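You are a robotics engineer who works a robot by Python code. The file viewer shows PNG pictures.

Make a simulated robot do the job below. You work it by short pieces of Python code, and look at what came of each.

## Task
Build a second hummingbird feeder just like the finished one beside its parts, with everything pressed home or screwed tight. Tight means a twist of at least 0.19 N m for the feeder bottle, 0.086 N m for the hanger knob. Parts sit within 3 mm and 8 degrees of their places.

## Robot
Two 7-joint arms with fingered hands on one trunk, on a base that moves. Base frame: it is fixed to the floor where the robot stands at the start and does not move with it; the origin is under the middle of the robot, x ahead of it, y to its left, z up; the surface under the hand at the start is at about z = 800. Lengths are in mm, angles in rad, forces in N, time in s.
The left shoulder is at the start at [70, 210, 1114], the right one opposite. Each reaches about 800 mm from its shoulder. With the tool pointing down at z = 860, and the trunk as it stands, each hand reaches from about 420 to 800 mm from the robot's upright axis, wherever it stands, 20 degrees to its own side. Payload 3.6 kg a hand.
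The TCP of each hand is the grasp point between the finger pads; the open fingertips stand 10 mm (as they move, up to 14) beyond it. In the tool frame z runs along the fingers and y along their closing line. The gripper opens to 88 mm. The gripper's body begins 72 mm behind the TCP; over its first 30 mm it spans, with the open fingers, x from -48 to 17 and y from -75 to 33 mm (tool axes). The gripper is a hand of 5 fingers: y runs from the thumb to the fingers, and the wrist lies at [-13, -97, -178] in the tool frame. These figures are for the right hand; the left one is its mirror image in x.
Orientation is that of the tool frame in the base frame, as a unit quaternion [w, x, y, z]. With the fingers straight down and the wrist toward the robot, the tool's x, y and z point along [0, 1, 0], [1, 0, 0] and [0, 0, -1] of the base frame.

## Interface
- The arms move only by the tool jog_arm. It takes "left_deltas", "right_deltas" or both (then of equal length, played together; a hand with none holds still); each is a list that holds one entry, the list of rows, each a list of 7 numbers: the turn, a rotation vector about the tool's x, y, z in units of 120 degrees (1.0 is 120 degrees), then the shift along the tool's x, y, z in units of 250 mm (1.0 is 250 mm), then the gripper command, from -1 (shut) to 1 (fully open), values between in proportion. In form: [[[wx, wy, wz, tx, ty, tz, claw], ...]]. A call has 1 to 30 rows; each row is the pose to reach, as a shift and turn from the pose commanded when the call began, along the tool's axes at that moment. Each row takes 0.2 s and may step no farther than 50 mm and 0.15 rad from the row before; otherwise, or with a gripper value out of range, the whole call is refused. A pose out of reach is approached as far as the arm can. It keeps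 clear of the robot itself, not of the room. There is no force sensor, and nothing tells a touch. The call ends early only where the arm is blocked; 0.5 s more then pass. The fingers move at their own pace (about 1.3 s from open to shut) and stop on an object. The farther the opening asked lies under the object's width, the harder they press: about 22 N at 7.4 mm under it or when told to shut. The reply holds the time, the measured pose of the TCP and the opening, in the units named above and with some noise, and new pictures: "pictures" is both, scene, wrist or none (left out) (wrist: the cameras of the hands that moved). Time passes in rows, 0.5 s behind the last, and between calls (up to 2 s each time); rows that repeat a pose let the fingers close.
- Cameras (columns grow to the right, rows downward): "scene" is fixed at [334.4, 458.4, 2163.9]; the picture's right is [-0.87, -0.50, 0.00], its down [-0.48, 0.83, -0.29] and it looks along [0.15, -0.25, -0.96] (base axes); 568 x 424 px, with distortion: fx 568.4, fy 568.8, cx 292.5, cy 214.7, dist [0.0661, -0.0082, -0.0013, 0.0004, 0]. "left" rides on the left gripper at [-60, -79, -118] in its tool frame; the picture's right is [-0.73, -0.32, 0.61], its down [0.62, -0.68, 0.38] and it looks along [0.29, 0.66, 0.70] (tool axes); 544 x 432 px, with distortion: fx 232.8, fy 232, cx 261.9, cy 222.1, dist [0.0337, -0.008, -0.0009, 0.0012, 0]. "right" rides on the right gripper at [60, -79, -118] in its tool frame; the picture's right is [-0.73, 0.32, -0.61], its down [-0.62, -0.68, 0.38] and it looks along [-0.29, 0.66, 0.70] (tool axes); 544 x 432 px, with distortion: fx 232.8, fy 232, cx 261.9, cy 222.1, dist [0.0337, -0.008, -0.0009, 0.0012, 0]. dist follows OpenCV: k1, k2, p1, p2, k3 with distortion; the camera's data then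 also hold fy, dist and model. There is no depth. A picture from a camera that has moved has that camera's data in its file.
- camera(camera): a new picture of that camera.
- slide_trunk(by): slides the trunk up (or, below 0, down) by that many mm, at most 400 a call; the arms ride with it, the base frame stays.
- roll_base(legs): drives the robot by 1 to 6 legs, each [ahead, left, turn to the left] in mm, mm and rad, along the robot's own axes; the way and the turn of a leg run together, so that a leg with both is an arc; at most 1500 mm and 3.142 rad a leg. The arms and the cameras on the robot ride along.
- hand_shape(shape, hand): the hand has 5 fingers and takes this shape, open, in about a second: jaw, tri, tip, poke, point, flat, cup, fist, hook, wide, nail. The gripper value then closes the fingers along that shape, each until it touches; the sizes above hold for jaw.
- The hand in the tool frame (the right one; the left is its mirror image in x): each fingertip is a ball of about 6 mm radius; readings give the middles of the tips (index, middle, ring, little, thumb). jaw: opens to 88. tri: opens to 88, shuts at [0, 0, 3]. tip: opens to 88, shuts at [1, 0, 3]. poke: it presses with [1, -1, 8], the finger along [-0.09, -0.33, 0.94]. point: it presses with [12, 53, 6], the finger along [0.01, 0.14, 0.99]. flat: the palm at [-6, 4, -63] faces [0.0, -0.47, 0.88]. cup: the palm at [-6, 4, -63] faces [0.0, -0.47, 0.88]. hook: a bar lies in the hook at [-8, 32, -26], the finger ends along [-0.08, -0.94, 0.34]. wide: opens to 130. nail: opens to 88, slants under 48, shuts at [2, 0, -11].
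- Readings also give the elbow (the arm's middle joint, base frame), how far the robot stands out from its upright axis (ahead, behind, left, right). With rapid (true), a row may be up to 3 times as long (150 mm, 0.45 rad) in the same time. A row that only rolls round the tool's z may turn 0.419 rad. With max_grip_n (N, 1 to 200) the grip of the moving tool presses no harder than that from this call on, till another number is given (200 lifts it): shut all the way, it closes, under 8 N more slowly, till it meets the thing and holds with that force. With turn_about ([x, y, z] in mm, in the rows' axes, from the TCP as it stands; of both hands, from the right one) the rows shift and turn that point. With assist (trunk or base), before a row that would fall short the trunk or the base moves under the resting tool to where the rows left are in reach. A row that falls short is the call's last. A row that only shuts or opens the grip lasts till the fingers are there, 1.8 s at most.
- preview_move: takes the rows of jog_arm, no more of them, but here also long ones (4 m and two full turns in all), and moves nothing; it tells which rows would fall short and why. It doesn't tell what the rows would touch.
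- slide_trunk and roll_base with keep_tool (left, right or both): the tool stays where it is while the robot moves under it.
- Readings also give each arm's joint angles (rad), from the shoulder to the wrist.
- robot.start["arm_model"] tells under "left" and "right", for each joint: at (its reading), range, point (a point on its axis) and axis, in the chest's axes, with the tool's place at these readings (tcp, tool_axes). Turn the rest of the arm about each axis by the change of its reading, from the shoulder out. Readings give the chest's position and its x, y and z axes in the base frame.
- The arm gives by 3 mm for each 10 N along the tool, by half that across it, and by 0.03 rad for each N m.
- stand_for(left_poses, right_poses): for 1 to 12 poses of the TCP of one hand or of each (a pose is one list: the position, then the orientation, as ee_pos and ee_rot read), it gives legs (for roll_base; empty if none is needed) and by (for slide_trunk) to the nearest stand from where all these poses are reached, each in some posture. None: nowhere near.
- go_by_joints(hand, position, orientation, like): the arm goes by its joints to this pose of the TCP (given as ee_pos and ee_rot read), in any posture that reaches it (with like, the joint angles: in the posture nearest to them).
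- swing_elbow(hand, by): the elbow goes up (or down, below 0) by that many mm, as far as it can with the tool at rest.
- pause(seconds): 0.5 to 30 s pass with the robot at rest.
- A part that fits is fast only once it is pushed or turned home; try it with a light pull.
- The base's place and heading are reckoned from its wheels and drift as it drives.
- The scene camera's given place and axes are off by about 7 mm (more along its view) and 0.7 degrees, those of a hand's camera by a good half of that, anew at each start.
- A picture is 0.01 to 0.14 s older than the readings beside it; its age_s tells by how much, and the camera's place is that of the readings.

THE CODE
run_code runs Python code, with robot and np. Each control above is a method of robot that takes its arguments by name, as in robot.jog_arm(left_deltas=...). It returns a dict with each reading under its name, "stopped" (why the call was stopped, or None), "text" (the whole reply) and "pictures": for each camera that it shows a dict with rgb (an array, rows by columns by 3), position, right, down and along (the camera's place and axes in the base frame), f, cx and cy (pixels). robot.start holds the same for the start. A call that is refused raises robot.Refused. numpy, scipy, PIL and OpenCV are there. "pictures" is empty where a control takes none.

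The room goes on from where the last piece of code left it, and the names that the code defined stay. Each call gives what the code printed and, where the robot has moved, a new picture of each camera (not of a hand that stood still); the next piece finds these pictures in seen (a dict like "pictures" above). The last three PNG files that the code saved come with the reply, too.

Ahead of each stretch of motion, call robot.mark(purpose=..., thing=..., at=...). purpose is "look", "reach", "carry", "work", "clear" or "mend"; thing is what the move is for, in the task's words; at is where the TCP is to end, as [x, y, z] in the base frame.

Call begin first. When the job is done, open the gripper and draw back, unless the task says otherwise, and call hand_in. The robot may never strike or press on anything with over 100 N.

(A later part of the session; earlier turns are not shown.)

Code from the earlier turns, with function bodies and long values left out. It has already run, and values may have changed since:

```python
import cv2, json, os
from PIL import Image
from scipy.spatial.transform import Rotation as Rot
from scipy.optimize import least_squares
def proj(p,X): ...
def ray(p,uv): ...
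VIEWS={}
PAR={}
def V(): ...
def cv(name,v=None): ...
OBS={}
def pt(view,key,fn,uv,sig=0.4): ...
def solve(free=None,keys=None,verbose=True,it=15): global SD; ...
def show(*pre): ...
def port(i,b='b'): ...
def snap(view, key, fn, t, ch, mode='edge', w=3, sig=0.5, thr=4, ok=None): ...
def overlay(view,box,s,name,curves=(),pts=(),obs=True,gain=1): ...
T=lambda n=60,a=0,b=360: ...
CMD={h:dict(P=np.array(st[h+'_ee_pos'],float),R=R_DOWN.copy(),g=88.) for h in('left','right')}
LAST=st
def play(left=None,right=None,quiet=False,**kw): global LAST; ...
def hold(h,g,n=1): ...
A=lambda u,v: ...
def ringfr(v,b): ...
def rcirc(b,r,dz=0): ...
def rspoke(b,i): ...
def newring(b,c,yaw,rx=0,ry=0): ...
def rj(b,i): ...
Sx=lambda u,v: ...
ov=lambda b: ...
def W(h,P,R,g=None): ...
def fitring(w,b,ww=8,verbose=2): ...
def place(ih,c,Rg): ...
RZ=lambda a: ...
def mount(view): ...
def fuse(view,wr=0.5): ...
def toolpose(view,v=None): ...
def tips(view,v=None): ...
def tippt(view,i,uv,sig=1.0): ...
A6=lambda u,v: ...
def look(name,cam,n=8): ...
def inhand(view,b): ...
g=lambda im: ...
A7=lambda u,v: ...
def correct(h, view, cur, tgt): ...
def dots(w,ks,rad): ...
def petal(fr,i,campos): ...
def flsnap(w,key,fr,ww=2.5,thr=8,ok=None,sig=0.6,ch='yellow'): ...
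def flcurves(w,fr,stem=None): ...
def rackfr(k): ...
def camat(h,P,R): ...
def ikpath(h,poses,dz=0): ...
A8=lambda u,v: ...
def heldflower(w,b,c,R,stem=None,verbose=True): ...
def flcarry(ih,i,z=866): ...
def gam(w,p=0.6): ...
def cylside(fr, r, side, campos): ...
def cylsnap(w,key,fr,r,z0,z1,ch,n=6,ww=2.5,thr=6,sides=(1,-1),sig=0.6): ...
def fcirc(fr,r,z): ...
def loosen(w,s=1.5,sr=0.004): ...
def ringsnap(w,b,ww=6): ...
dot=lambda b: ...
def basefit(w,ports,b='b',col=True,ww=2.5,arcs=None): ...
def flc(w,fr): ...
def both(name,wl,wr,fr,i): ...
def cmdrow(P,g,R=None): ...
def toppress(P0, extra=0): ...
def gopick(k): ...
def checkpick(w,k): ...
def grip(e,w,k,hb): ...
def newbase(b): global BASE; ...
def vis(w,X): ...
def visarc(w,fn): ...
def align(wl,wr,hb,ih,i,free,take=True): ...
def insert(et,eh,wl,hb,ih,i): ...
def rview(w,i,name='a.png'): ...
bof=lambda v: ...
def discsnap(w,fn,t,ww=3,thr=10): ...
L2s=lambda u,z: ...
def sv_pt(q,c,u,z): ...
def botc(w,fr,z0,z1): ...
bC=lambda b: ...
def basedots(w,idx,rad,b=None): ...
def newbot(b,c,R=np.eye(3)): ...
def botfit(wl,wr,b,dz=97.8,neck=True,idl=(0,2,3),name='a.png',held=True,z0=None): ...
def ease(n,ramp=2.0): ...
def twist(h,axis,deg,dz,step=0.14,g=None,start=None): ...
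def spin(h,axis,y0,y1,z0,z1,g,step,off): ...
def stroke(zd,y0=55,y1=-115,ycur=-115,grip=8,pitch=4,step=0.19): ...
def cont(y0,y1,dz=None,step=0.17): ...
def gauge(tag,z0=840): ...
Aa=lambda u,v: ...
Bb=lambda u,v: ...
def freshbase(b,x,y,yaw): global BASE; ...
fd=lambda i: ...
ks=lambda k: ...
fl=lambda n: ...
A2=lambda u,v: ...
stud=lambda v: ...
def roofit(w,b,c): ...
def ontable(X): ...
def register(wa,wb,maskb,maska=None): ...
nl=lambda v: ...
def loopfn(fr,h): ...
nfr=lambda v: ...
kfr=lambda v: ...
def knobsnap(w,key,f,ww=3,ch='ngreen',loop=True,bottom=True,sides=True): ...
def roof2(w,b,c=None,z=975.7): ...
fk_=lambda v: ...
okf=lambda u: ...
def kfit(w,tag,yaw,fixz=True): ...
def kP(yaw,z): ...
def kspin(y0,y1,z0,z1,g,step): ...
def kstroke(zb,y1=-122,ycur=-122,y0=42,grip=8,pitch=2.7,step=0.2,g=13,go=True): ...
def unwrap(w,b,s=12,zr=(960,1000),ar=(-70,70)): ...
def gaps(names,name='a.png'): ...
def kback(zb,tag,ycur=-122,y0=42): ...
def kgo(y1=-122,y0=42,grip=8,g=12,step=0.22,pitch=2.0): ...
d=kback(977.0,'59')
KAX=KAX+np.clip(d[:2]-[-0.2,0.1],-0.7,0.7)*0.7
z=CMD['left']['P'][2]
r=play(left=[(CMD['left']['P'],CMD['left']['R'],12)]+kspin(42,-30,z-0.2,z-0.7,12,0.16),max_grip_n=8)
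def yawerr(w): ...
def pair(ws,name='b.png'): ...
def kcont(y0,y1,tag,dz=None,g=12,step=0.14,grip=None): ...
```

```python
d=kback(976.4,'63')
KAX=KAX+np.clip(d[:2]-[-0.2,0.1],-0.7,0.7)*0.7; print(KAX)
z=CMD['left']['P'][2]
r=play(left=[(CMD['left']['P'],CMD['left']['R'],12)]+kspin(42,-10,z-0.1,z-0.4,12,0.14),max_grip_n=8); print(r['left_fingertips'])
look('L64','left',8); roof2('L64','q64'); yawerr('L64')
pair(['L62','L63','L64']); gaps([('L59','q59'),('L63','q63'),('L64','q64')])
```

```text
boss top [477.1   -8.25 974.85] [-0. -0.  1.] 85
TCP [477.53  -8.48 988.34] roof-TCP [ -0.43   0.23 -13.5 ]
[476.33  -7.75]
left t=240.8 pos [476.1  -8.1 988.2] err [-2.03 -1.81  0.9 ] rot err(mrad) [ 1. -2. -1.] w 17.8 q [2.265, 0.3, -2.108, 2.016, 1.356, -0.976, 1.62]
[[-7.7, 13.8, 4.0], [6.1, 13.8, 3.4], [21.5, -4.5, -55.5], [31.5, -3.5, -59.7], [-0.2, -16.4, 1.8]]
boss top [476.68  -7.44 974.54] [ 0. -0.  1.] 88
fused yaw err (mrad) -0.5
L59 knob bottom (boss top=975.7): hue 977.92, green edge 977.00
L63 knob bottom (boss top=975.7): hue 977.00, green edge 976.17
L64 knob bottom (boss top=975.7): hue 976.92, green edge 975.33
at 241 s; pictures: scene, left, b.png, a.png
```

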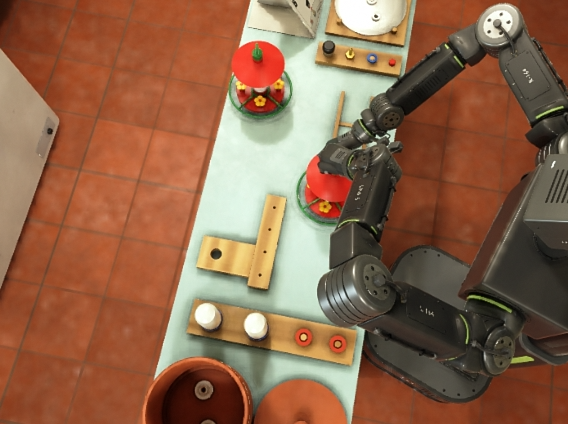

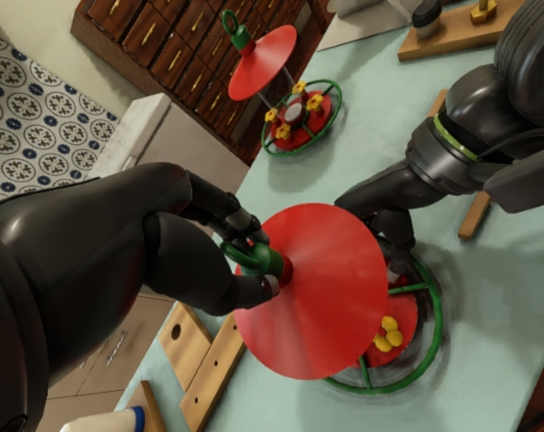

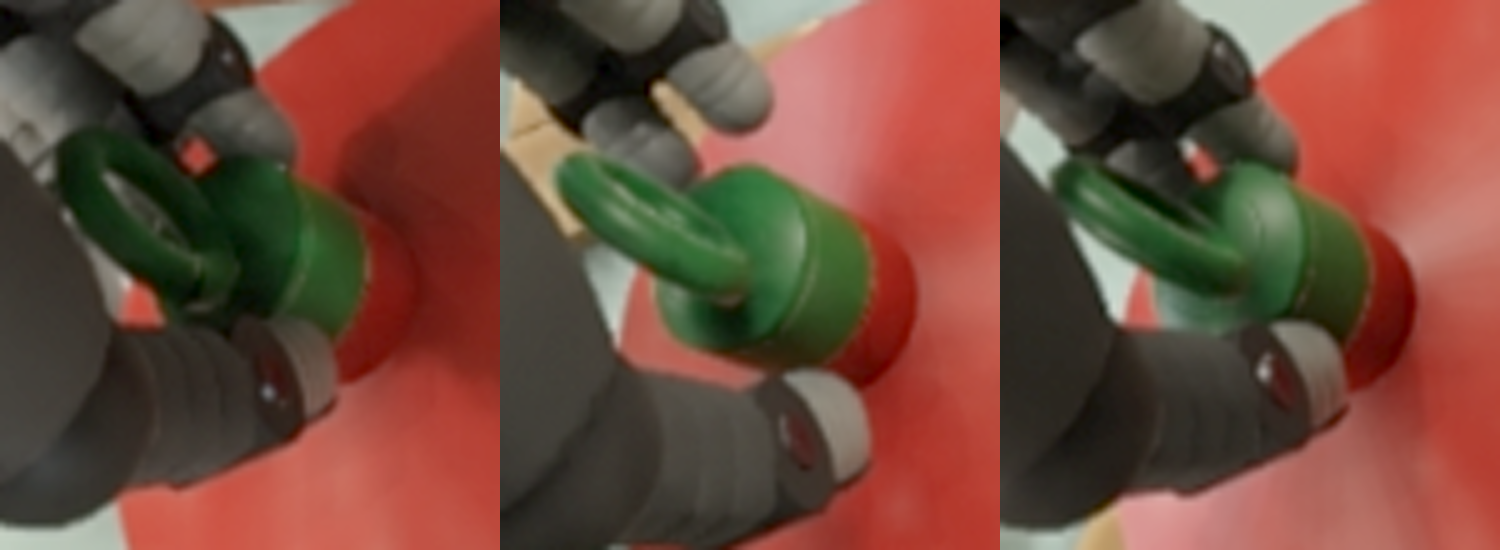

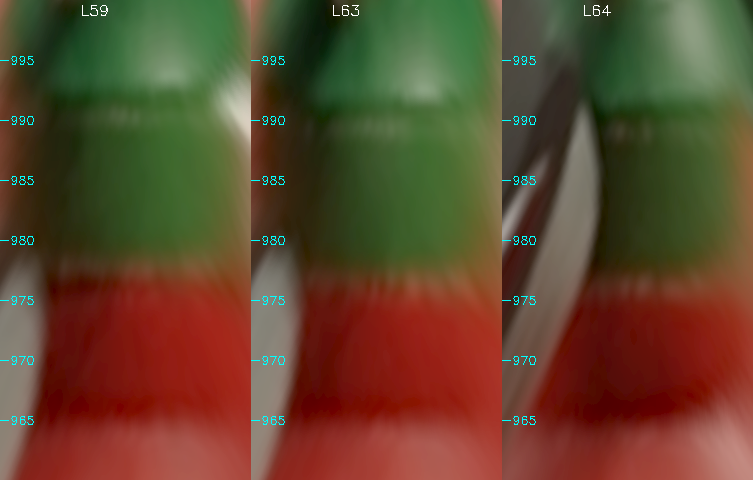

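```python
kcont(-10,-45,'65',step=0.12); pair(['L64','L65'])
```

```text
left t=243.0 pos [475.7  -8.5 988. ] err [-2.43 -1.88  0.89] rot err(mrad) [ 1. -2. -3.] w 17.4 q [2.171, 0.471, -2.077, 1.981, 1.522, -0.677, 0.801]
[[-8.0, 13.4, 4.0], [6.1, 13.8, 3.4], [21.5, -4.5, -55.5], [31.5, -3.5, -59.7], [-0.2, -16.4, 1.8]]
boss top [476.16  -7.2  975.22] [ 0. -0.  1.] 82
fused yaw err (mrad) -1.8
at 243 s; pictures: scene, left, b.png
```

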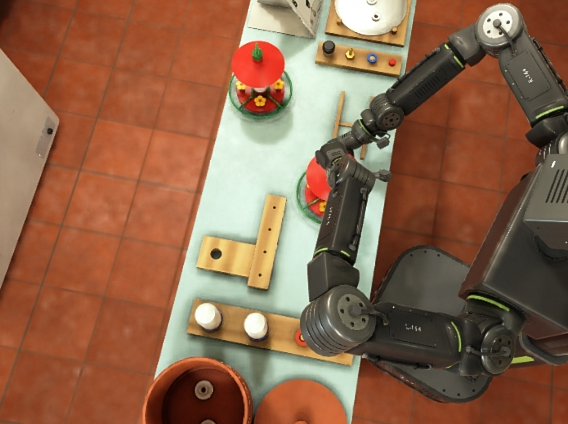

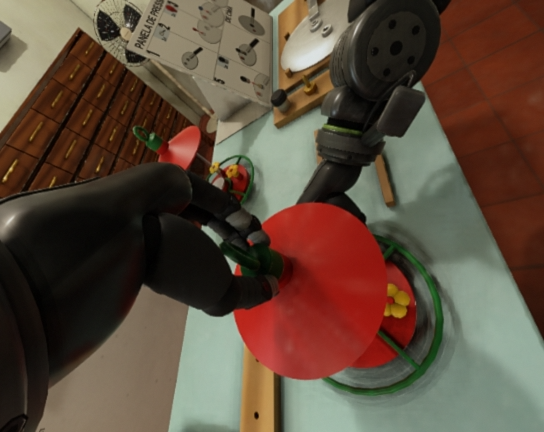

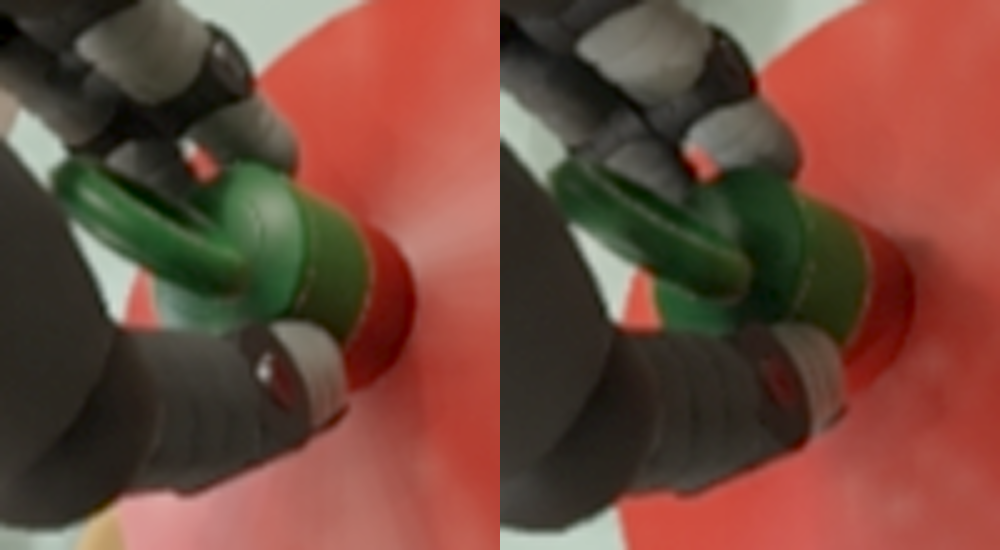

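```python
kcont(-45,-80,'66',step=0.12); pair(['L65','L66']); gaps([('L61','q61'),('L65','q65'),('L66','q66')])
```

```text
left t=245.3 pos [475.8  -8.2 987.7] err [-2.33 -1.35  0.79] rot err(mrad) [2. 2. 2.] w 18.5 q [1.906, 0.55, -1.822, 1.78, 2.012, -0.82, -0.297]
[[-8.0, 13.4, 4.0], [8.1, 14.0, 3.5], [21.5, -4.5, -55.5], [31.5, -3.5, -59.7], [-1.0, -16.7, 1.3]]
boss top [476.21  -7.82 974.98] [0. 0. 1.] 77
fused yaw err (mrad) 0.9
L61 knob bottom (boss top=975.7): hue 977.17, green edge 976.33
L65 knob bottom (boss top=975.7): hue 976.33, green edge 974.92
L66 knob bottom (boss top=975.7): hue 976.83, green edge 975.33
at 245 s; pictures: scene, left, b.png, a.png
```

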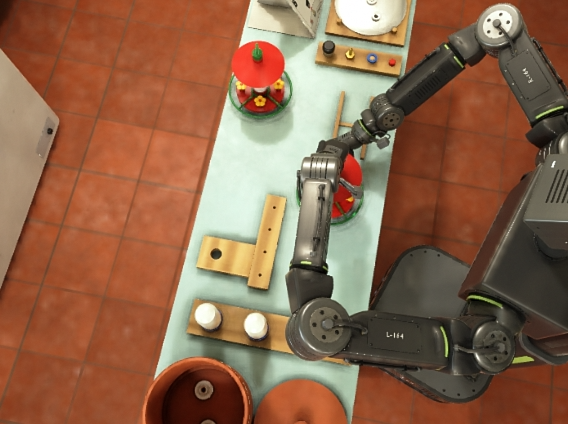

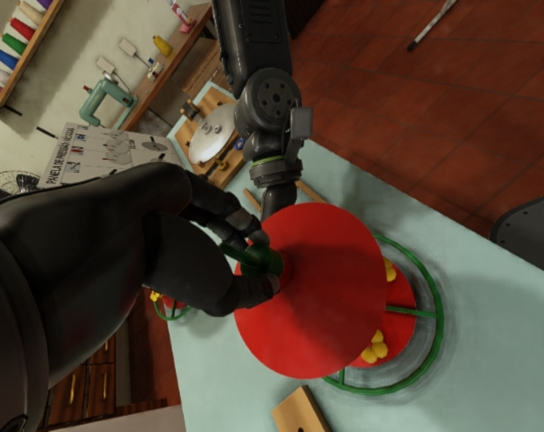

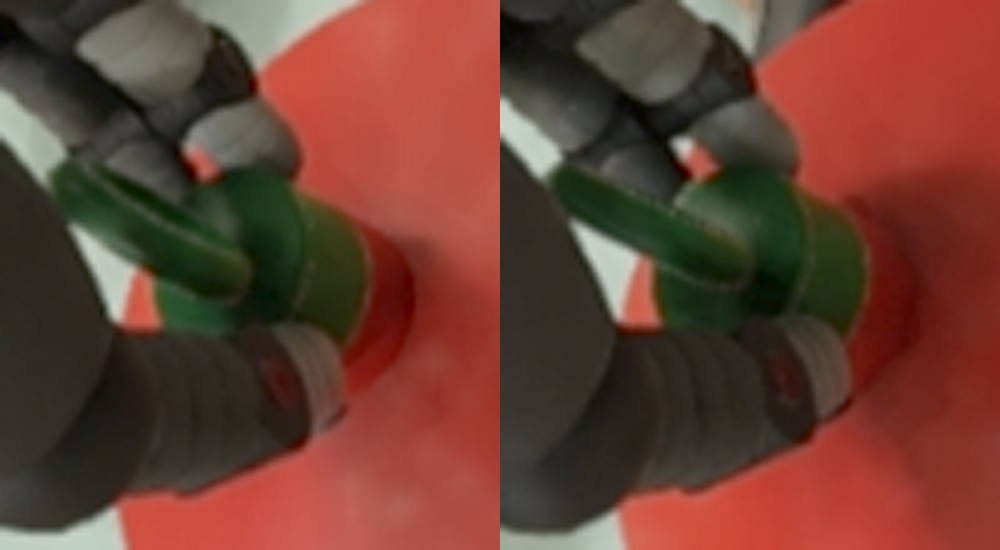

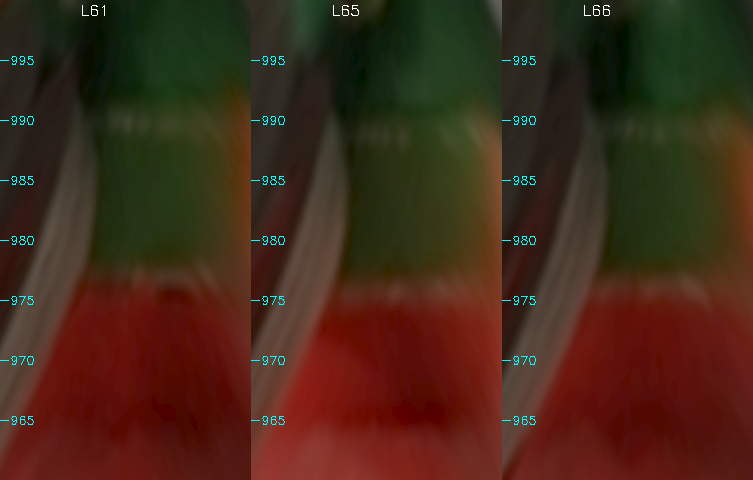

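```python
kcont(-80,-95,'67',step=0.09,dz=0); pair(['L65','L66','L67']); print(LAST['right_fingertips'],LAST['right_ee_pos'])
```

```text
left t=246.7 pos [475.7  -8.5 987.7] err [-2.43 -1.55  0.79] rot err(mrad) [ 4. -0.  1.] w 17.6 q [1.803, 0.52, -1.705, 1.663, 2.135, -0.991, -0.644]
[[-8.1, 12.0, 3.4], [7.0, 14.2, 3.7], [21.5, -4.5, -55.5], [31.5, -3.5, -59.7], [-0.6, -15.5, 1.8]]
boss top [478.09  -8.47 975.12] [0. 0. 1.] 77
fused yaw err (mrad) 3.0
[[7.1, 26.1, 3.2], [-6.4, 28.1, 2.4], [-21.2, -5.8, -46.8], [-30.6, -7.4, -51.8], [1.0, -28.3, 1.3]] [489.7, -50.1, 831.9]
at 247 s; pictures: scene, left, b.png
```

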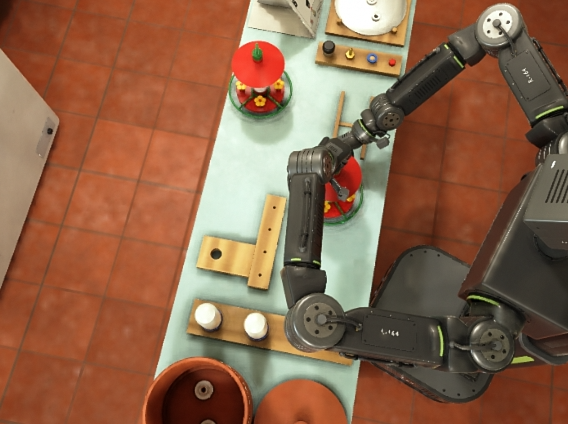

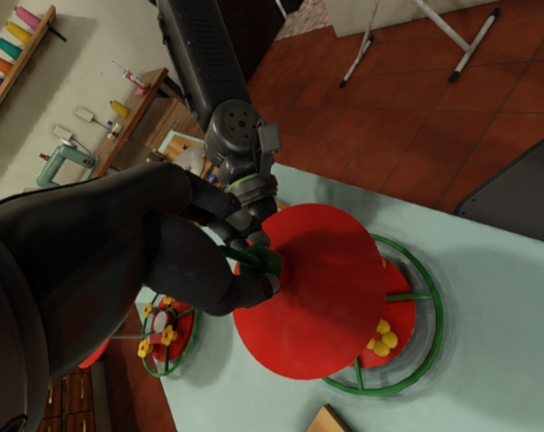

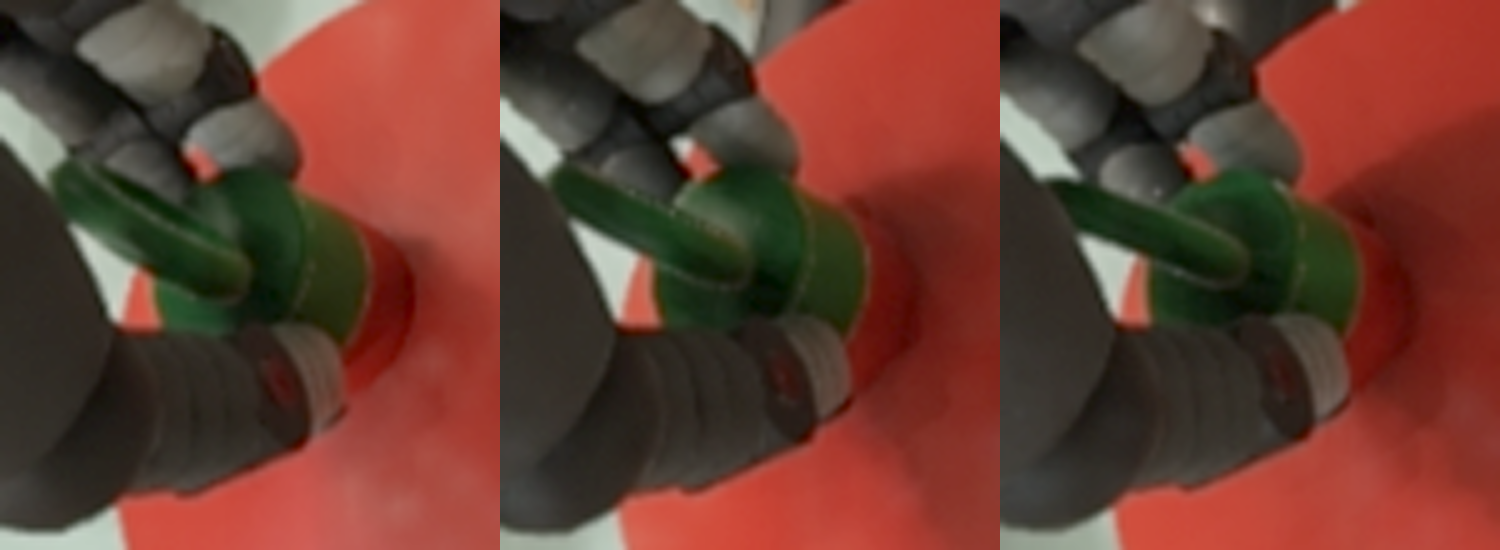

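```python
from scipy.optimize import minimize
def loopyaw(w,y0,show_=False):
    q=cv(w); P,R=toolpose(w); c0=ringfr(V(),'q'+w[1:])[0]
    img=q['rgb'].astype(np.float32); g=(img[...,1]-(img[...,0]+img[...,2])/2)/(img.sum(2)/3+12); m=np.clip((g-0.12)/0.15,0,1)
    x0,y0_,x1,y1=212,222,300,300; UU,VV=np.meshgrid(np.arange(x0,x1),np.arange(y0_,y1)); D=ray(q,np.c_[UU.ravel(),VV.ravel()]); M=m[y0_:y1,x0:x1].ravel()
    wt=1-hmk[y0_:y1,x0:x1].ravel(); t=T(72); o=q['position']
    def render(p):
        c=np.array([p[0],p[1],p[2]]); e=np.array([-np.sin(p[3]),np.cos(p[3]),0]); X=c+np.outer(10.54*np.cos(t),e)+np.outer(28.3+10.54*np.sin(t),[0,0,1])-o
        s=D@X.T; d=np.sqrt(np.maximum((X**2).sum(1)-s*s,0)).min(1); a=np.clip((p[4]-d)/0.9+0.5,0,1)
        b=np.zeros(len(D))
        for z in np.linspace(0,14,8):
            k=(c[2]+z-o[2])/D[:,2]; rr=np.linalg.norm(o[:2]+D[:,:2]*k[:,None]-c[:2],axis=1); b=np.maximum(b,np.clip((12.3-rr)/0.9+0.5,0,1))
        return np.maximum(a,b)
    p0=np.r_[c0[:2],c0[2]+gapz.get(w,0),np.radians(y0),2.8]
    s=least_squares(lambda p:np.r_[(render(p)-M)*wt,(p-p0)*[1,1,2,0,5]],p0,x_scale=[1,1,1,.1,.3],diff_step=None,loss='soft_l1',f_scale=0.3)
    im=cv2.resize((255*(q['rgb'][y0_:y1,x0:x1]/255.)**0.6).astype(np.uint8),None,fx=4,fy=4,interpolation=cv2.INTER_CUBIC)
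    mk=(cv2.resize(render(s.x).reshape(UU.shape),None,fx=4,fy=4)>0.5).astype(np.uint8); cv2.drawContours(im,cv2.findContours(mk,cv2.RETR_LIST,cv2.CHAIN_APPROX_NONE)[0],-1,(0,255,255),1)
    hy=np.degrees(np.arctan2(R[1,1],R[0,1])); print(w,'loop yaw %.1f hand %.1f rel %.1f'%(np.degrees(s.x[3]),hy,(np.degrees(s.x[3])-hy)%180),(s.x[:3]-c0).round(1),round(s.x[4],2)); return im
hmk=np.zeros((432,544),np.float32); cv2.fillPoly(hmk,[np.array([[200,225],[221,247],[232,268],[236,274],[258,273],[268,272],[277,277],[282,290],[282,310],[200,310]])],1); gapz={}
ims=[loopyaw(w,y+135) for w,y in (('L63',35),('L64',-10),('L65',-45),('L66',-72),('L67',-80))]
Image.fromarray(np.hstack(ims)).save('a.png')
def thumbshift(wa,wb):
    a=cv2.cvtColor(cv(wa)['rgb'],cv2.COLOR_RGB2GRAY); b=cv2.cvtColor(cv(wb)['rgb'],cv2.COLOR_RGB2GRAY)
    return
Image.fromarray(np.hstack([cv2.resize((255*(cv(w)['rgb'][262:306,246:290]/255.)**0.6).astype(np.uint8),None,fx=8,fy=8,interpolation=cv2.INTER_CUBIC) for w in ('L64','L65','L66','L67')])).save('b.png')
```

```text
L63 loop yaw 171.8 hand 42.1 rel 129.7 [ 0.5  2.4 -1.3] 4.81
L64 loop yaw 106.1 hand -10.0 rel 116.2 [ 1.6  1.  -0.5] 2.85
L65 loop yaw 80.2 hand -45.1 rel 125.3 [ 4.2 -0.7 -3.6] 3.98
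L66 loop yaw 48.0 hand -79.9 rel 128.0 [ 2.2 -1.9 -1.9] 2.93
L67 loop yaw 35.9 hand -94.8 rel 130.7 [ 0.8 -1.7 -0.5] 2.45
at 247 s; pictures: a.png, b.png
```

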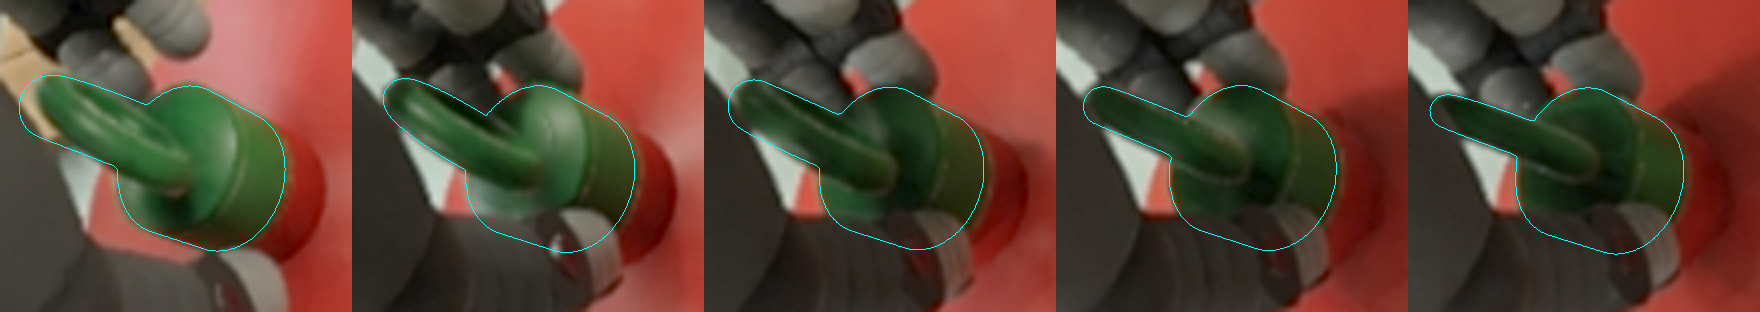

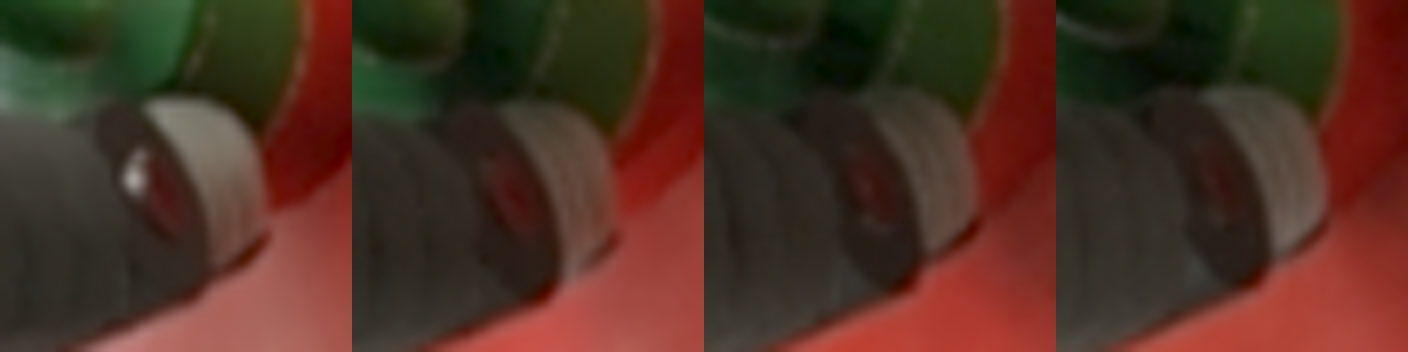

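```python
z=CMD['left']['P'][2]
r=play(left=[(CMD['left']['P'],CMD['left']['R'],7)]+kspin(-95,-109,z,z,7,0.08),max_grip_n=15); print(r['left_fingertips'])
look('L68','left',8); roof2('L68','q68'); yawerr('L68'); pair(['L66','L67','L68']); print(LAST['right_fingertips'],LAST['right_ee_pos'])
Image.fromarray(np.hstack([cv2.resize((255*(cv(w)['rgb'][262:306,246:290]/255.)**0.6).astype(np.uint8),None,fx=8,fy=8,interpolation=cv2.INTER_CUBIC) for w in ('L65','L66','L67','L68')])).save('a.png')
```

```text
left t=248.5 pos [476.5  -8.1 987.7] err [-1.63 -1.05  0.79] rot err(mrad) [ 2. -0.  6.] w 16.0 q [1.754, 0.463, -1.649, 1.541, 2.232, -1.157, -0.929]
[[-6.8, 11.0, 3.0], [8.5, 12.2, 2.5], [21.5, -4.5, -55.5], [31.5, -3.5, -59.7], [-0.6, -15.5, 1.8]]
boss top [479.16  -8.45 974.9 ] [ 0. -0.  1.] 82
fused yaw err (mrad) 6.9
[[7.1, 26.1, 3.2], [-7.2, 27.6, 3.3], [-21.2, -5.8, -46.8], [-30.6, -7.4, -51.8], [1.0, -28.3, 1.3]] [490.2, -50.0, 832.0]
at 249 s; pictures: scene, left, b.png, a.png
```

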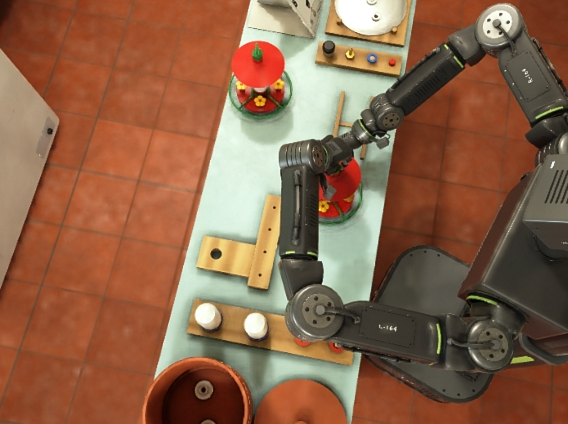

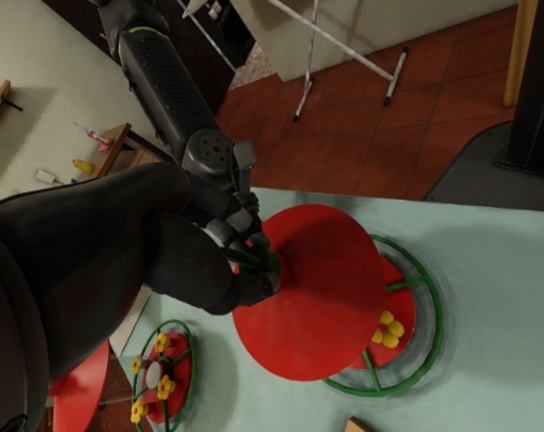

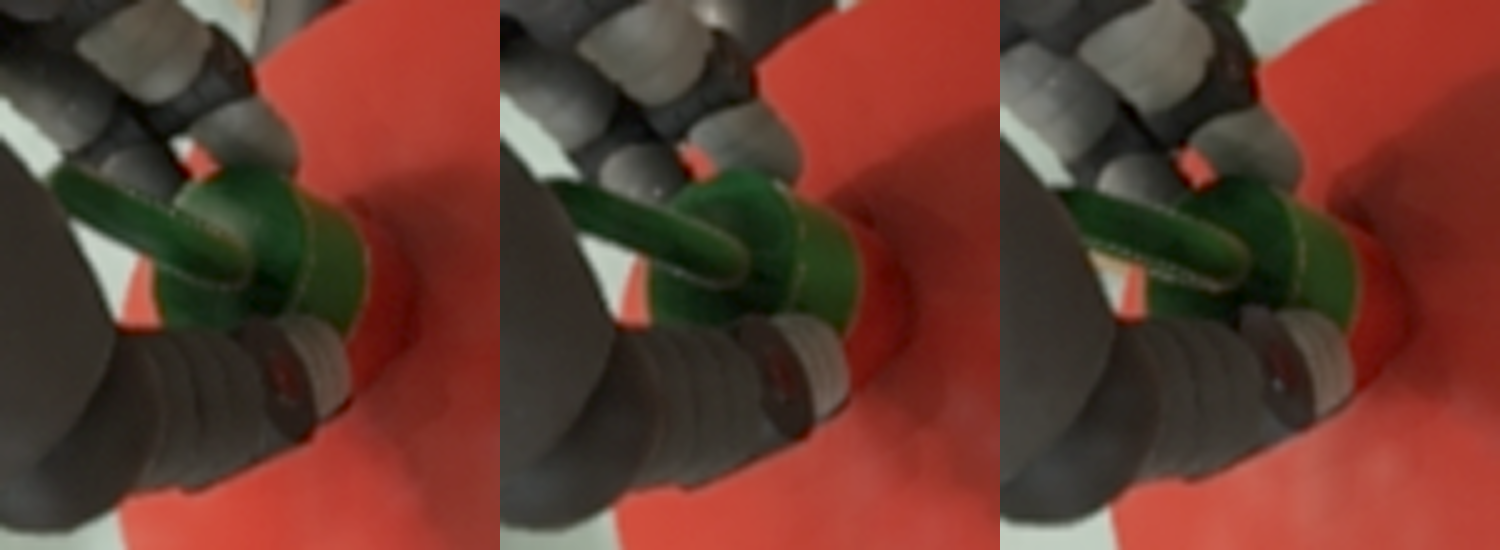

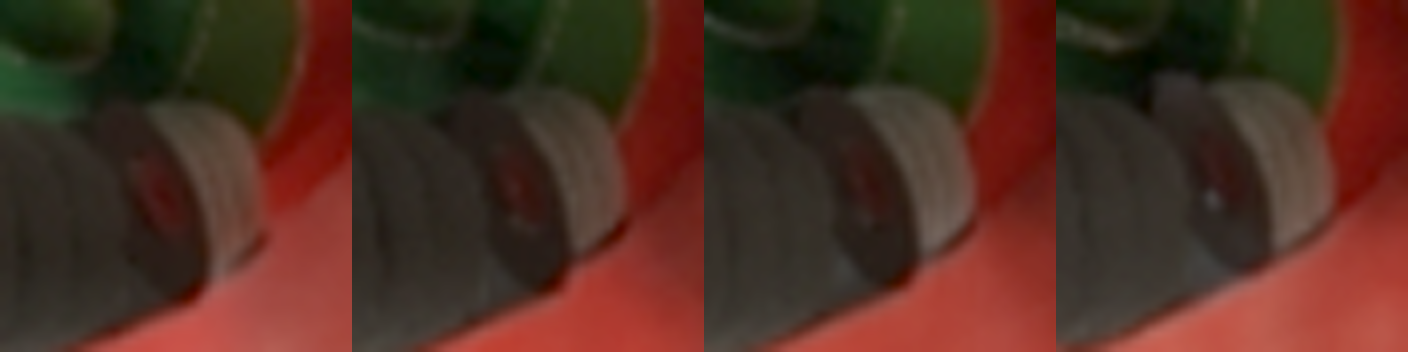

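```python
kcont(-109,-118,'69',g=7,step=0.08,dz=0); pair(['L67','L68','L69']); print(LAST['right_fingertips'],LAST['right_ee_pos'])
look('R69','right',6)
a=cv('R52')['rgb']; b=cv('R69')['rgb']
Image.fromarray(np.hstack([b,np.clip(128+(b.astype(int)-a.astype(int))*2,0,255).astype(np.uint8)])).save('a.png')
```

```text
left t=249.9 pos [476.1  -8.6 987.9] err [-2.03 -1.49  0.99] rot err(mrad) [-1. -4.  6.] w 15.6 q [1.721, 0.419, -1.609, 1.463, 2.264, -1.276, -1.086]
[[-6.8, 11.0, 3.0], [7.3, 13.2, 3.2], [21.5, -4.5, -55.5], [31.5, -3.5, -59.7], [-0.6, -15.5, 1.8]]
boss top [479.66  -9.35 974.65] [ 0. -0.  1.] 80
fused yaw err (mrad) 6.6
[[7.1, 26.1, 3.2], [-7.2, 27.6, 3.3], [-21.2, -5.8, -46.8], [-30.6, -7.4, -51.8], [1.1, -28.4, 2.5]] [492.2, -50.1, 831.5]
at 250 s; pictures: scene, left, b.png, a.png
```

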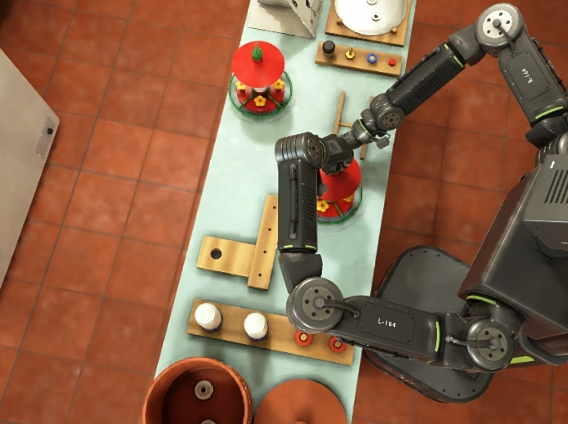

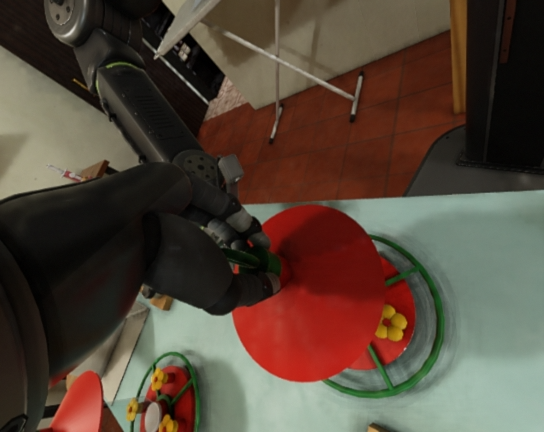

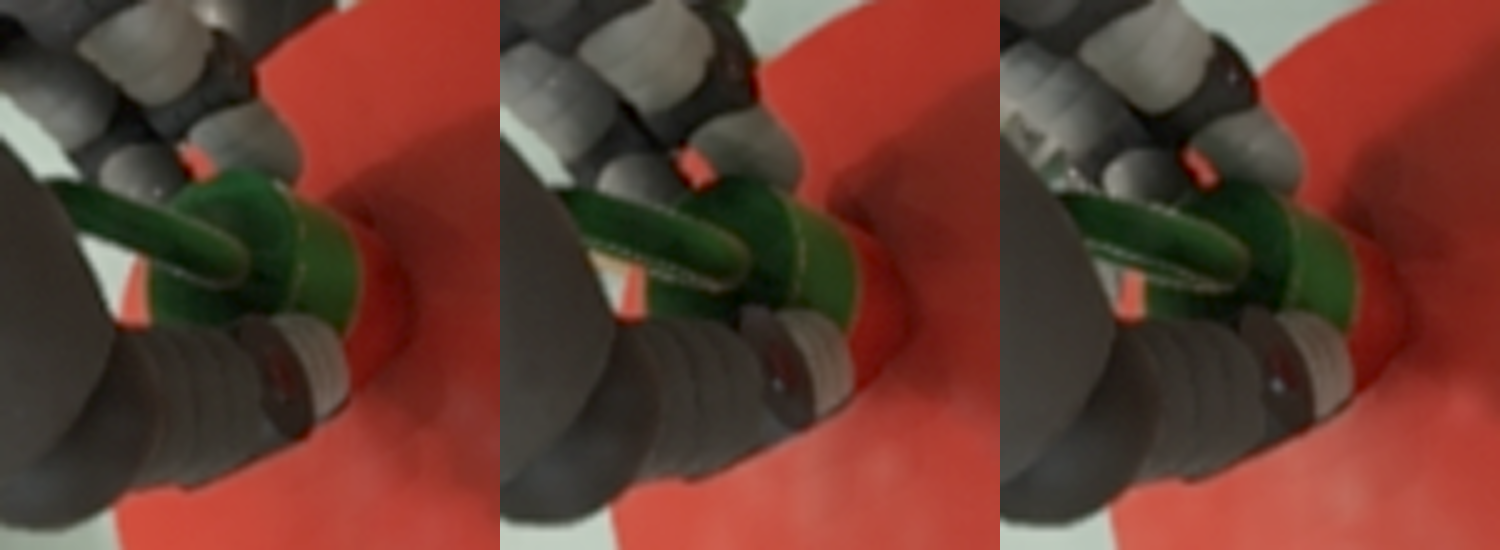

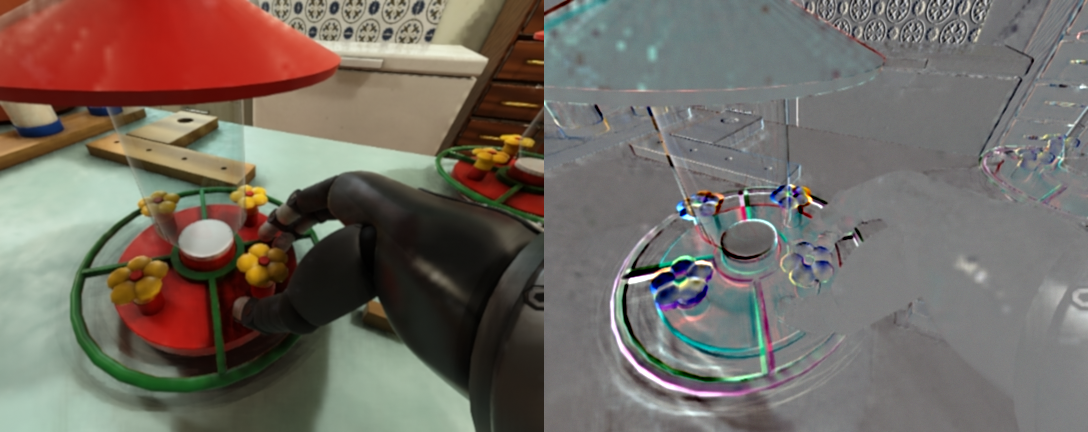

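```python
robot.mark(purpose='clear',thing='hanger knob',at=[477,-8,988])
r=play(left=hold('left',50,1),max_grip_n=15); print(r['left_fingertips'])
look('L70','left',8); roof2('L70','q70'); yawerr('L70')
def relrot(wa,wb):
    qa=cv(wa); qb=cv(wb); ga=cv2.cvtColor(qa['rgb'],cv2.COLOR_RGB2GRAY); gb=cv2.cvtColor(qb['rgb'],cv2.COLOR_RGB2GRAY)
    m=np.zeros_like(ga); m[8:190,240:536]=1; m[190:420,450:536]=1; m[310:425,100:235]=1; m[8:150,8:70]=1
    p0=cv2.goodFeaturesToTrack(ga,200,0.01,7,mask=m); p1,s,e=cv2.calcOpticalFlowPyrLK(ga,gb,p0,None,winSize=(15,15),maxLevel=2); p2,_,_=cv2.calcOpticalFlowPyrLK(gb,ga,p1,None,winSize=(15,15),maxLevel=2)
    ok=(s[:,0]==1)&(np.linalg.norm(p2-p0,axis=2)[:,0]<0.15); X=[]
    for a in p0[ok,0]:
        d=ray(qa,a)[0]; o=qa['position']; Y=o+d*(800-o[2])/d[2] if d[2]<-0.05 else None
        X.append(Y if Y is not None and ontable(Y) else (o+d*min(o[2]/max(-d[2],1e-3),2500)))
    X=np.array(X); tcp=toolpose(wa)[0]
    def f(p):
        N=Rot.from_rotvec(p[:3]/1000).as_matrix(); q=dict(qa); q['position']=tcp+N@(qa['position']-tcp)+p[3:]
        for k in('right','down','along'): q[k]=N@qa[k]
        return np.r_[(proj(q,X)-p1[ok,0]).ravel(),p[3:]*0.1]
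    s=least_squares(f,np.zeros(6),loss='soft_l1',f_scale=0.1); print(len(X),'rot (mrad)',s.x[:3],'shift',s.x[3:],'med',np.median(abs(s.fun)))
relrot('L69','L70'); pair(['L69','L70']); gaps([('L62','q62'),('L69','q69'),('L70','q70')])
```

```text
left t=251.8 pos [477.2  -9.3 986.7] err [-0.93 -2.19 -0.21] rot err(mrad) [ 4. -1. -2.] w 50.4 q [1.721, 0.415, -1.609, 1.459, 2.264, -1.281, -1.091]
[[-6.9, 30.0, 3.4], [6.8, 30.9, 2.6], [21.3, -6.1, -47.0], [30.8, -6.6, -52.0], [0.5, -32.0, 3.1]]
boss top [479.48  -8.48 974.11] [0. 0. 1.] 86
fused yaw err (mrad) -0.7
99 rot (mrad) [-0.42 -0.17 -7.06] shift [-0.76  0.1  -0.46] med 0.11990242598142231
L62 knob bottom (boss top=975.7): hue 977.17, green edge 975.92
L69 knob bottom (boss top=975.7): hue 976.50, green edge 975.00
L70 knob bottom (boss top=975.7): hue 976.83, green edge 975.42
at 252 s; pictures: scene, left, b.png, a.png
```

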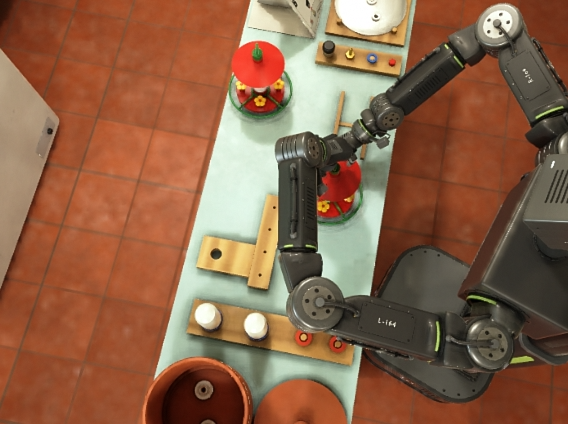

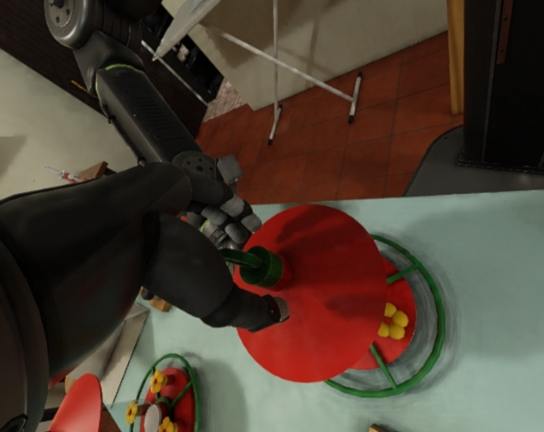

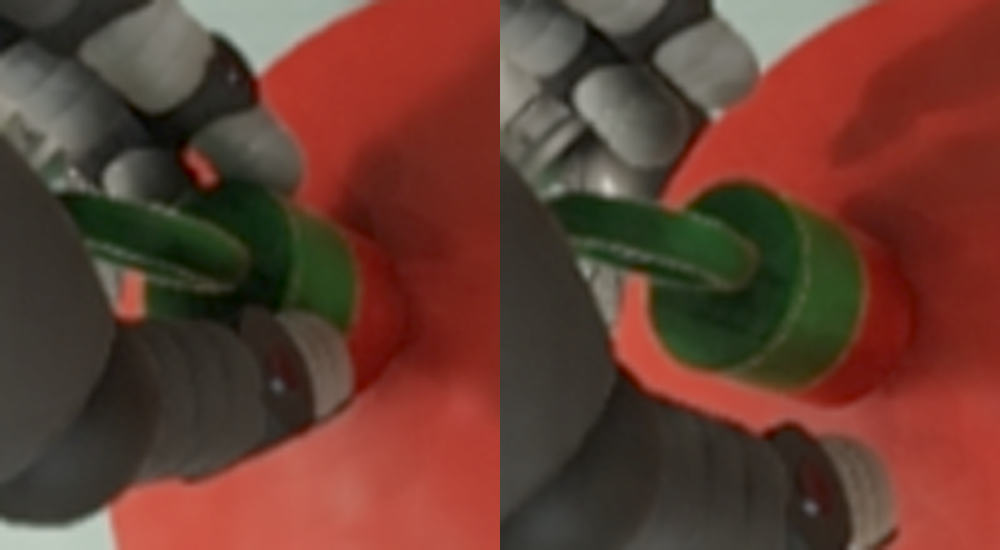

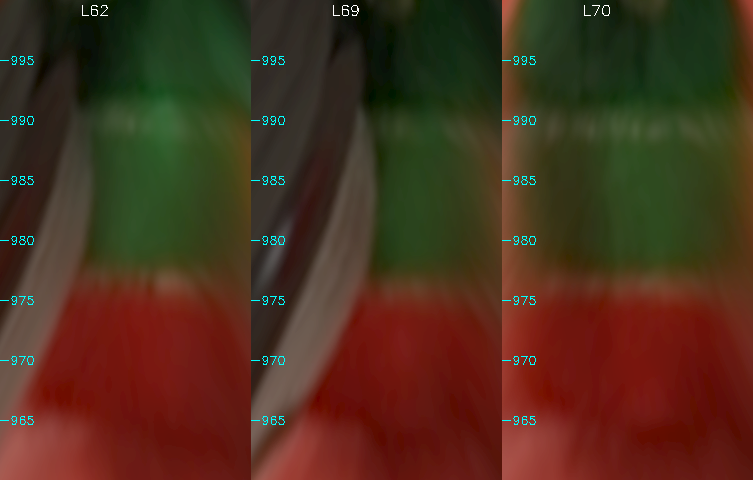

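```python
look('R71','right',10); w='R71'
print([k for k in OBS if k[0]=='R36'], [k for k in OBS if k[0]=='R40'])
show('g36_'); show('c1_')
for k in OBS:
    if k[0]=='R36' and 'args' in OBS[k]: print(k, OBS[k]['args'][3][[0,-1]], OBS[k]['args'][4:9])
v=V(); newring('g71',[v['g36_x']+1.5,v['g36_y'],v['g36_z']],v['g36_yaw']-0.04); freshbase('c2',v['c1_x']+1.5,v['c1_y'],v['c1_yaw']-0.04)
overlay(w,(50,160,350,410),4,'a.png',[rcirc('g71','d_ringR')]+[rspoke('g71',i)(V(),np.array([26,80])) for i in range(4)],pts=[fd(i)(V()) for i in range(4)],gain=1.4);
```

```text
[('R36', 'pfd0'), ('R36', 'pfd1'), ('R36', 'pfd2'), ('R36', 'pfd3'), ('R36', 'ring'), ('R36', 'sp1'), ('R36', 'sp3'), ('R36', 'disc')] []
g36_x=478.4(0.0000); g36_y=-6.9(0.0000); g36_z=825.0(0.0000); g36_yaw=-0.5226(0.0000); g36_rx=0.0030(0.0000); g36_ry=-0.0035(0.0000)
c1_x=477.7(0.0000); c1_y=-8.4(0.0000); c1_yaw=0.1676(0.0000)
('R36', 'ring') [0.   6.22] ('green', 'ridge', 8, 0.8, 2)
('R36', 'sp1') [36. 74.] ('green', 'ridge', 8, 0.5, 2)
('R36', 'sp3') [36. 74.] ('green', 'ridge', 8, 0.5, 2)
('R36', 'disc') [-0.86  2.85] ('B', 'edge', 3, 0.5, 8)
at 252 s; pictures: a.png
```

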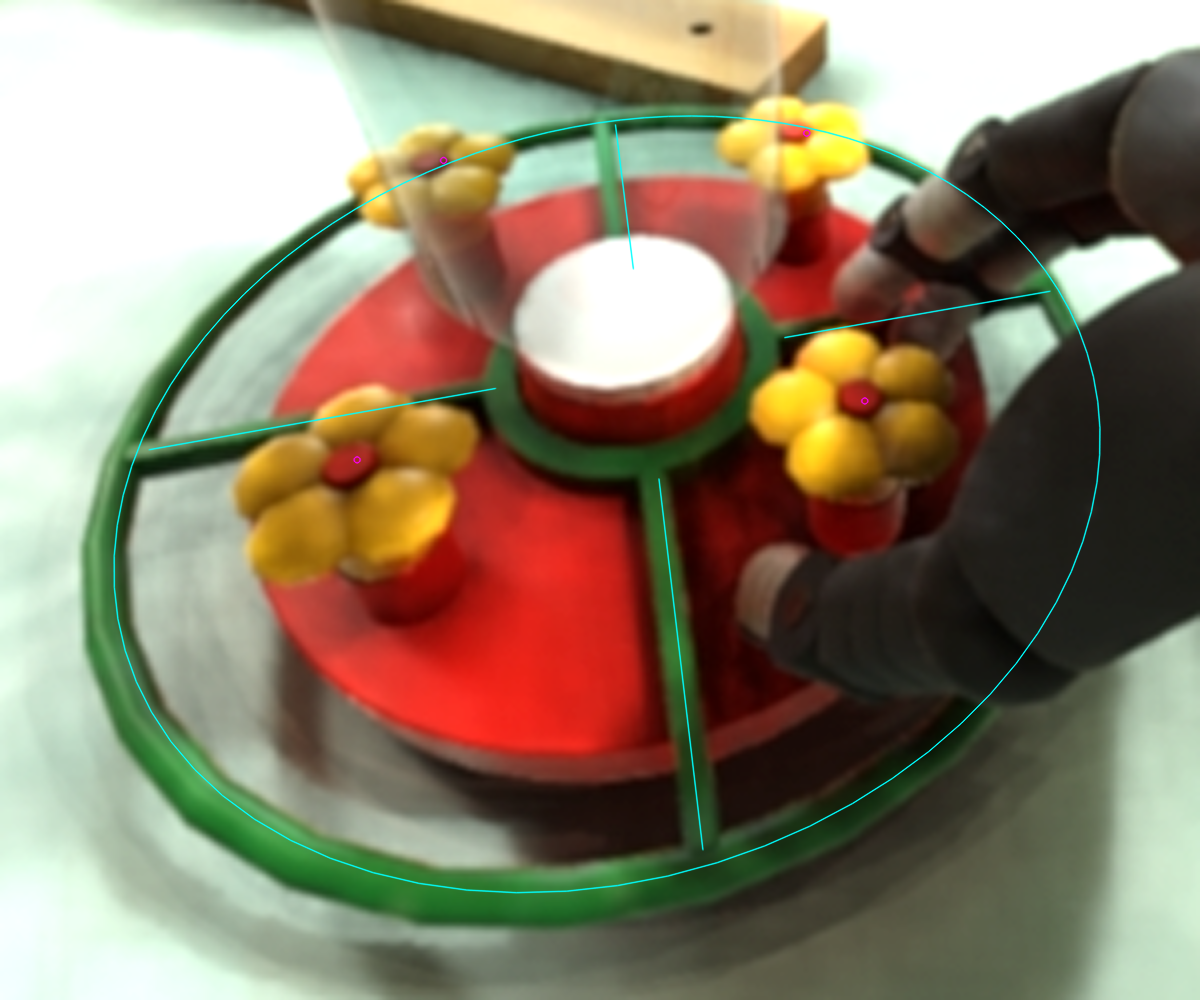

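```python
def reddot(q,uv0,r=4.5):
    im=q['rgb'].astype(np.float32); u=np.array(uv0,float)
    for it in range(6):
        x0,y0=np.round(u).astype(int)-10; S=im[y0:y0+21,x0:x0+21]; YY,XX=np.mgrid[y0:y0+21,x0:x0+21]
        s=np.clip(((S[...,0]-S[...,1])/(S[...,0]+S[...,1]+5)-0.25)/0.3,0,1)*((XX-u[0])**2+(YY-u[1])**2<r*r*2.2)
        if s.sum()<0.5: return None
        u=np.array([(s*XX).sum(),(s*YY).sum()])/s.sum()
    return u
def basering(w,b,g,dots,spokes=((0,30,48),(1,40,76),(2,30,76),(3,30,76)),okring=None,box=(50,160,350,410),s=4):
    q=cv(w)
    for i,uv in dots.items():
        u=reddot(q,uv) if len(uv)==2 else np.array(uv[:2])
        if u is not None: pt(w,'pfd%d'%i,lambda v,i=i:port(i,b)(v)*[1,1,0]+[0,0,850.6],u,0.4)
    solve(free=lambda n:n.startswith(b+'_'),keys=lambda k:k[0]==w and k[1].startswith('pfd'),verbose=0.01)
    for n,s_ in(('rx',.01),('ry',.01),('z',.5)): PAR[g+'_'+n][2]=s_
    for it in range(3):
        snap(w,'ring',rcirc(g,'d_ringR'),T(100),'green','ridge',11 if it==0 else 8,0.8,2,okring)
        for i,a,c in spokes: snap(w,'sp%d'%i,rspoke(g,i),np.linspace(a,c,12),'green','ridge',7,0.5,2)
        solve(free=lambda n:n.startswith(g+'_'),keys=lambda k:k[0]==w and (k[1]=='ring' or k[1].startswith('sp')),verbose=0.01 if it==2 else False)
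    show(b+'_'); show(g+'_'); v=V(); print('spoke-port %.1f deg; ring off-centre'%np.degrees(v[g+'_yaw']-v[b+'_yaw']),np.array([v[g+'_x']-v[b+'_x'],v[g+'_y']-v[b+'_y']]))
    overlay(w,box,s,'a.png',[rcirc(g,'d_ringR')]+[rspoke(g,i)(V(),np.array([26,80])) for i in range(4)],pts=[port(i,b)(V())*[1,1,0]+[0,0,850.6] for i in range(4)],gain=1.3)
print([proj(cv(w),fd(i)(V())) for i in range(4)])
basering('R71','c2','g71',{0:(248,193),1:(157,200,1),2:(137,275),3:(264,259)},spokes=((1,50,76),(2,62,77),(3,30,76)))
tp=tips('R71'); v=V(); C=np.array([v['c2_x'],v['c2_y']])
for n,t in zip(('index','middle','ring','little','thumb'),tp): d=t[:2]-C; print(n,'r %.1f ang %.1f z %.1f'%(np.hypot(*d),np.degrees(np.arctan2(d[1],d[0])-v['c2_yaw']),t[2]))
```

```text
[array([[251.18, 192.8 ]]), array([[160.38, 199.6 ]]), array([[138.78, 274.47]]), array([[265.7 , 259.74]])]
   ('R71', 'pfd0') rms 0.07 [ 0.02 -0.09]
   ('R71', 'pfd1') rms 0.49 [0.26 0.63]
   ('R71', 'pfd2') rms 0.02 [ 0.03 -0.  ]
   ('R71', 'pfd3') rms 0.20 [-0.25 -0.14]
   ('R71', 'ring') rms 1.14 60
   ('R71', 'sp1') rms 0.26 12
   ('R71', 'sp2') rms 0.32 12
   ('R71', 'sp3') rms 0.13 12
c2_x=477.9(0.0000); c2_y=-7.8(0.0000); c2_yaw=0.1482(0.0000)
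g71_x=478.7(0.1); g71_y=-6.1(0.1); g71_z=825.2(0.3); g71_yaw=-0.5425(0.0012); g71_rx=0.0150(0.0041); g71_ry=0.0068(0.0027)
spoke-port -39.6 deg; ring off-centre [0.72 1.77]
index r 40.9 ang -44.8 z 836.4
middle r 52.3 ang -47.3 z 827.9
ring r 90.8 ang -82.3 z 853.6
little r 101.3 ang -82.2 z 851.2
thumb r 53.7 ang -112.0 z 828.5
at 252 s; pictures: a.png
```

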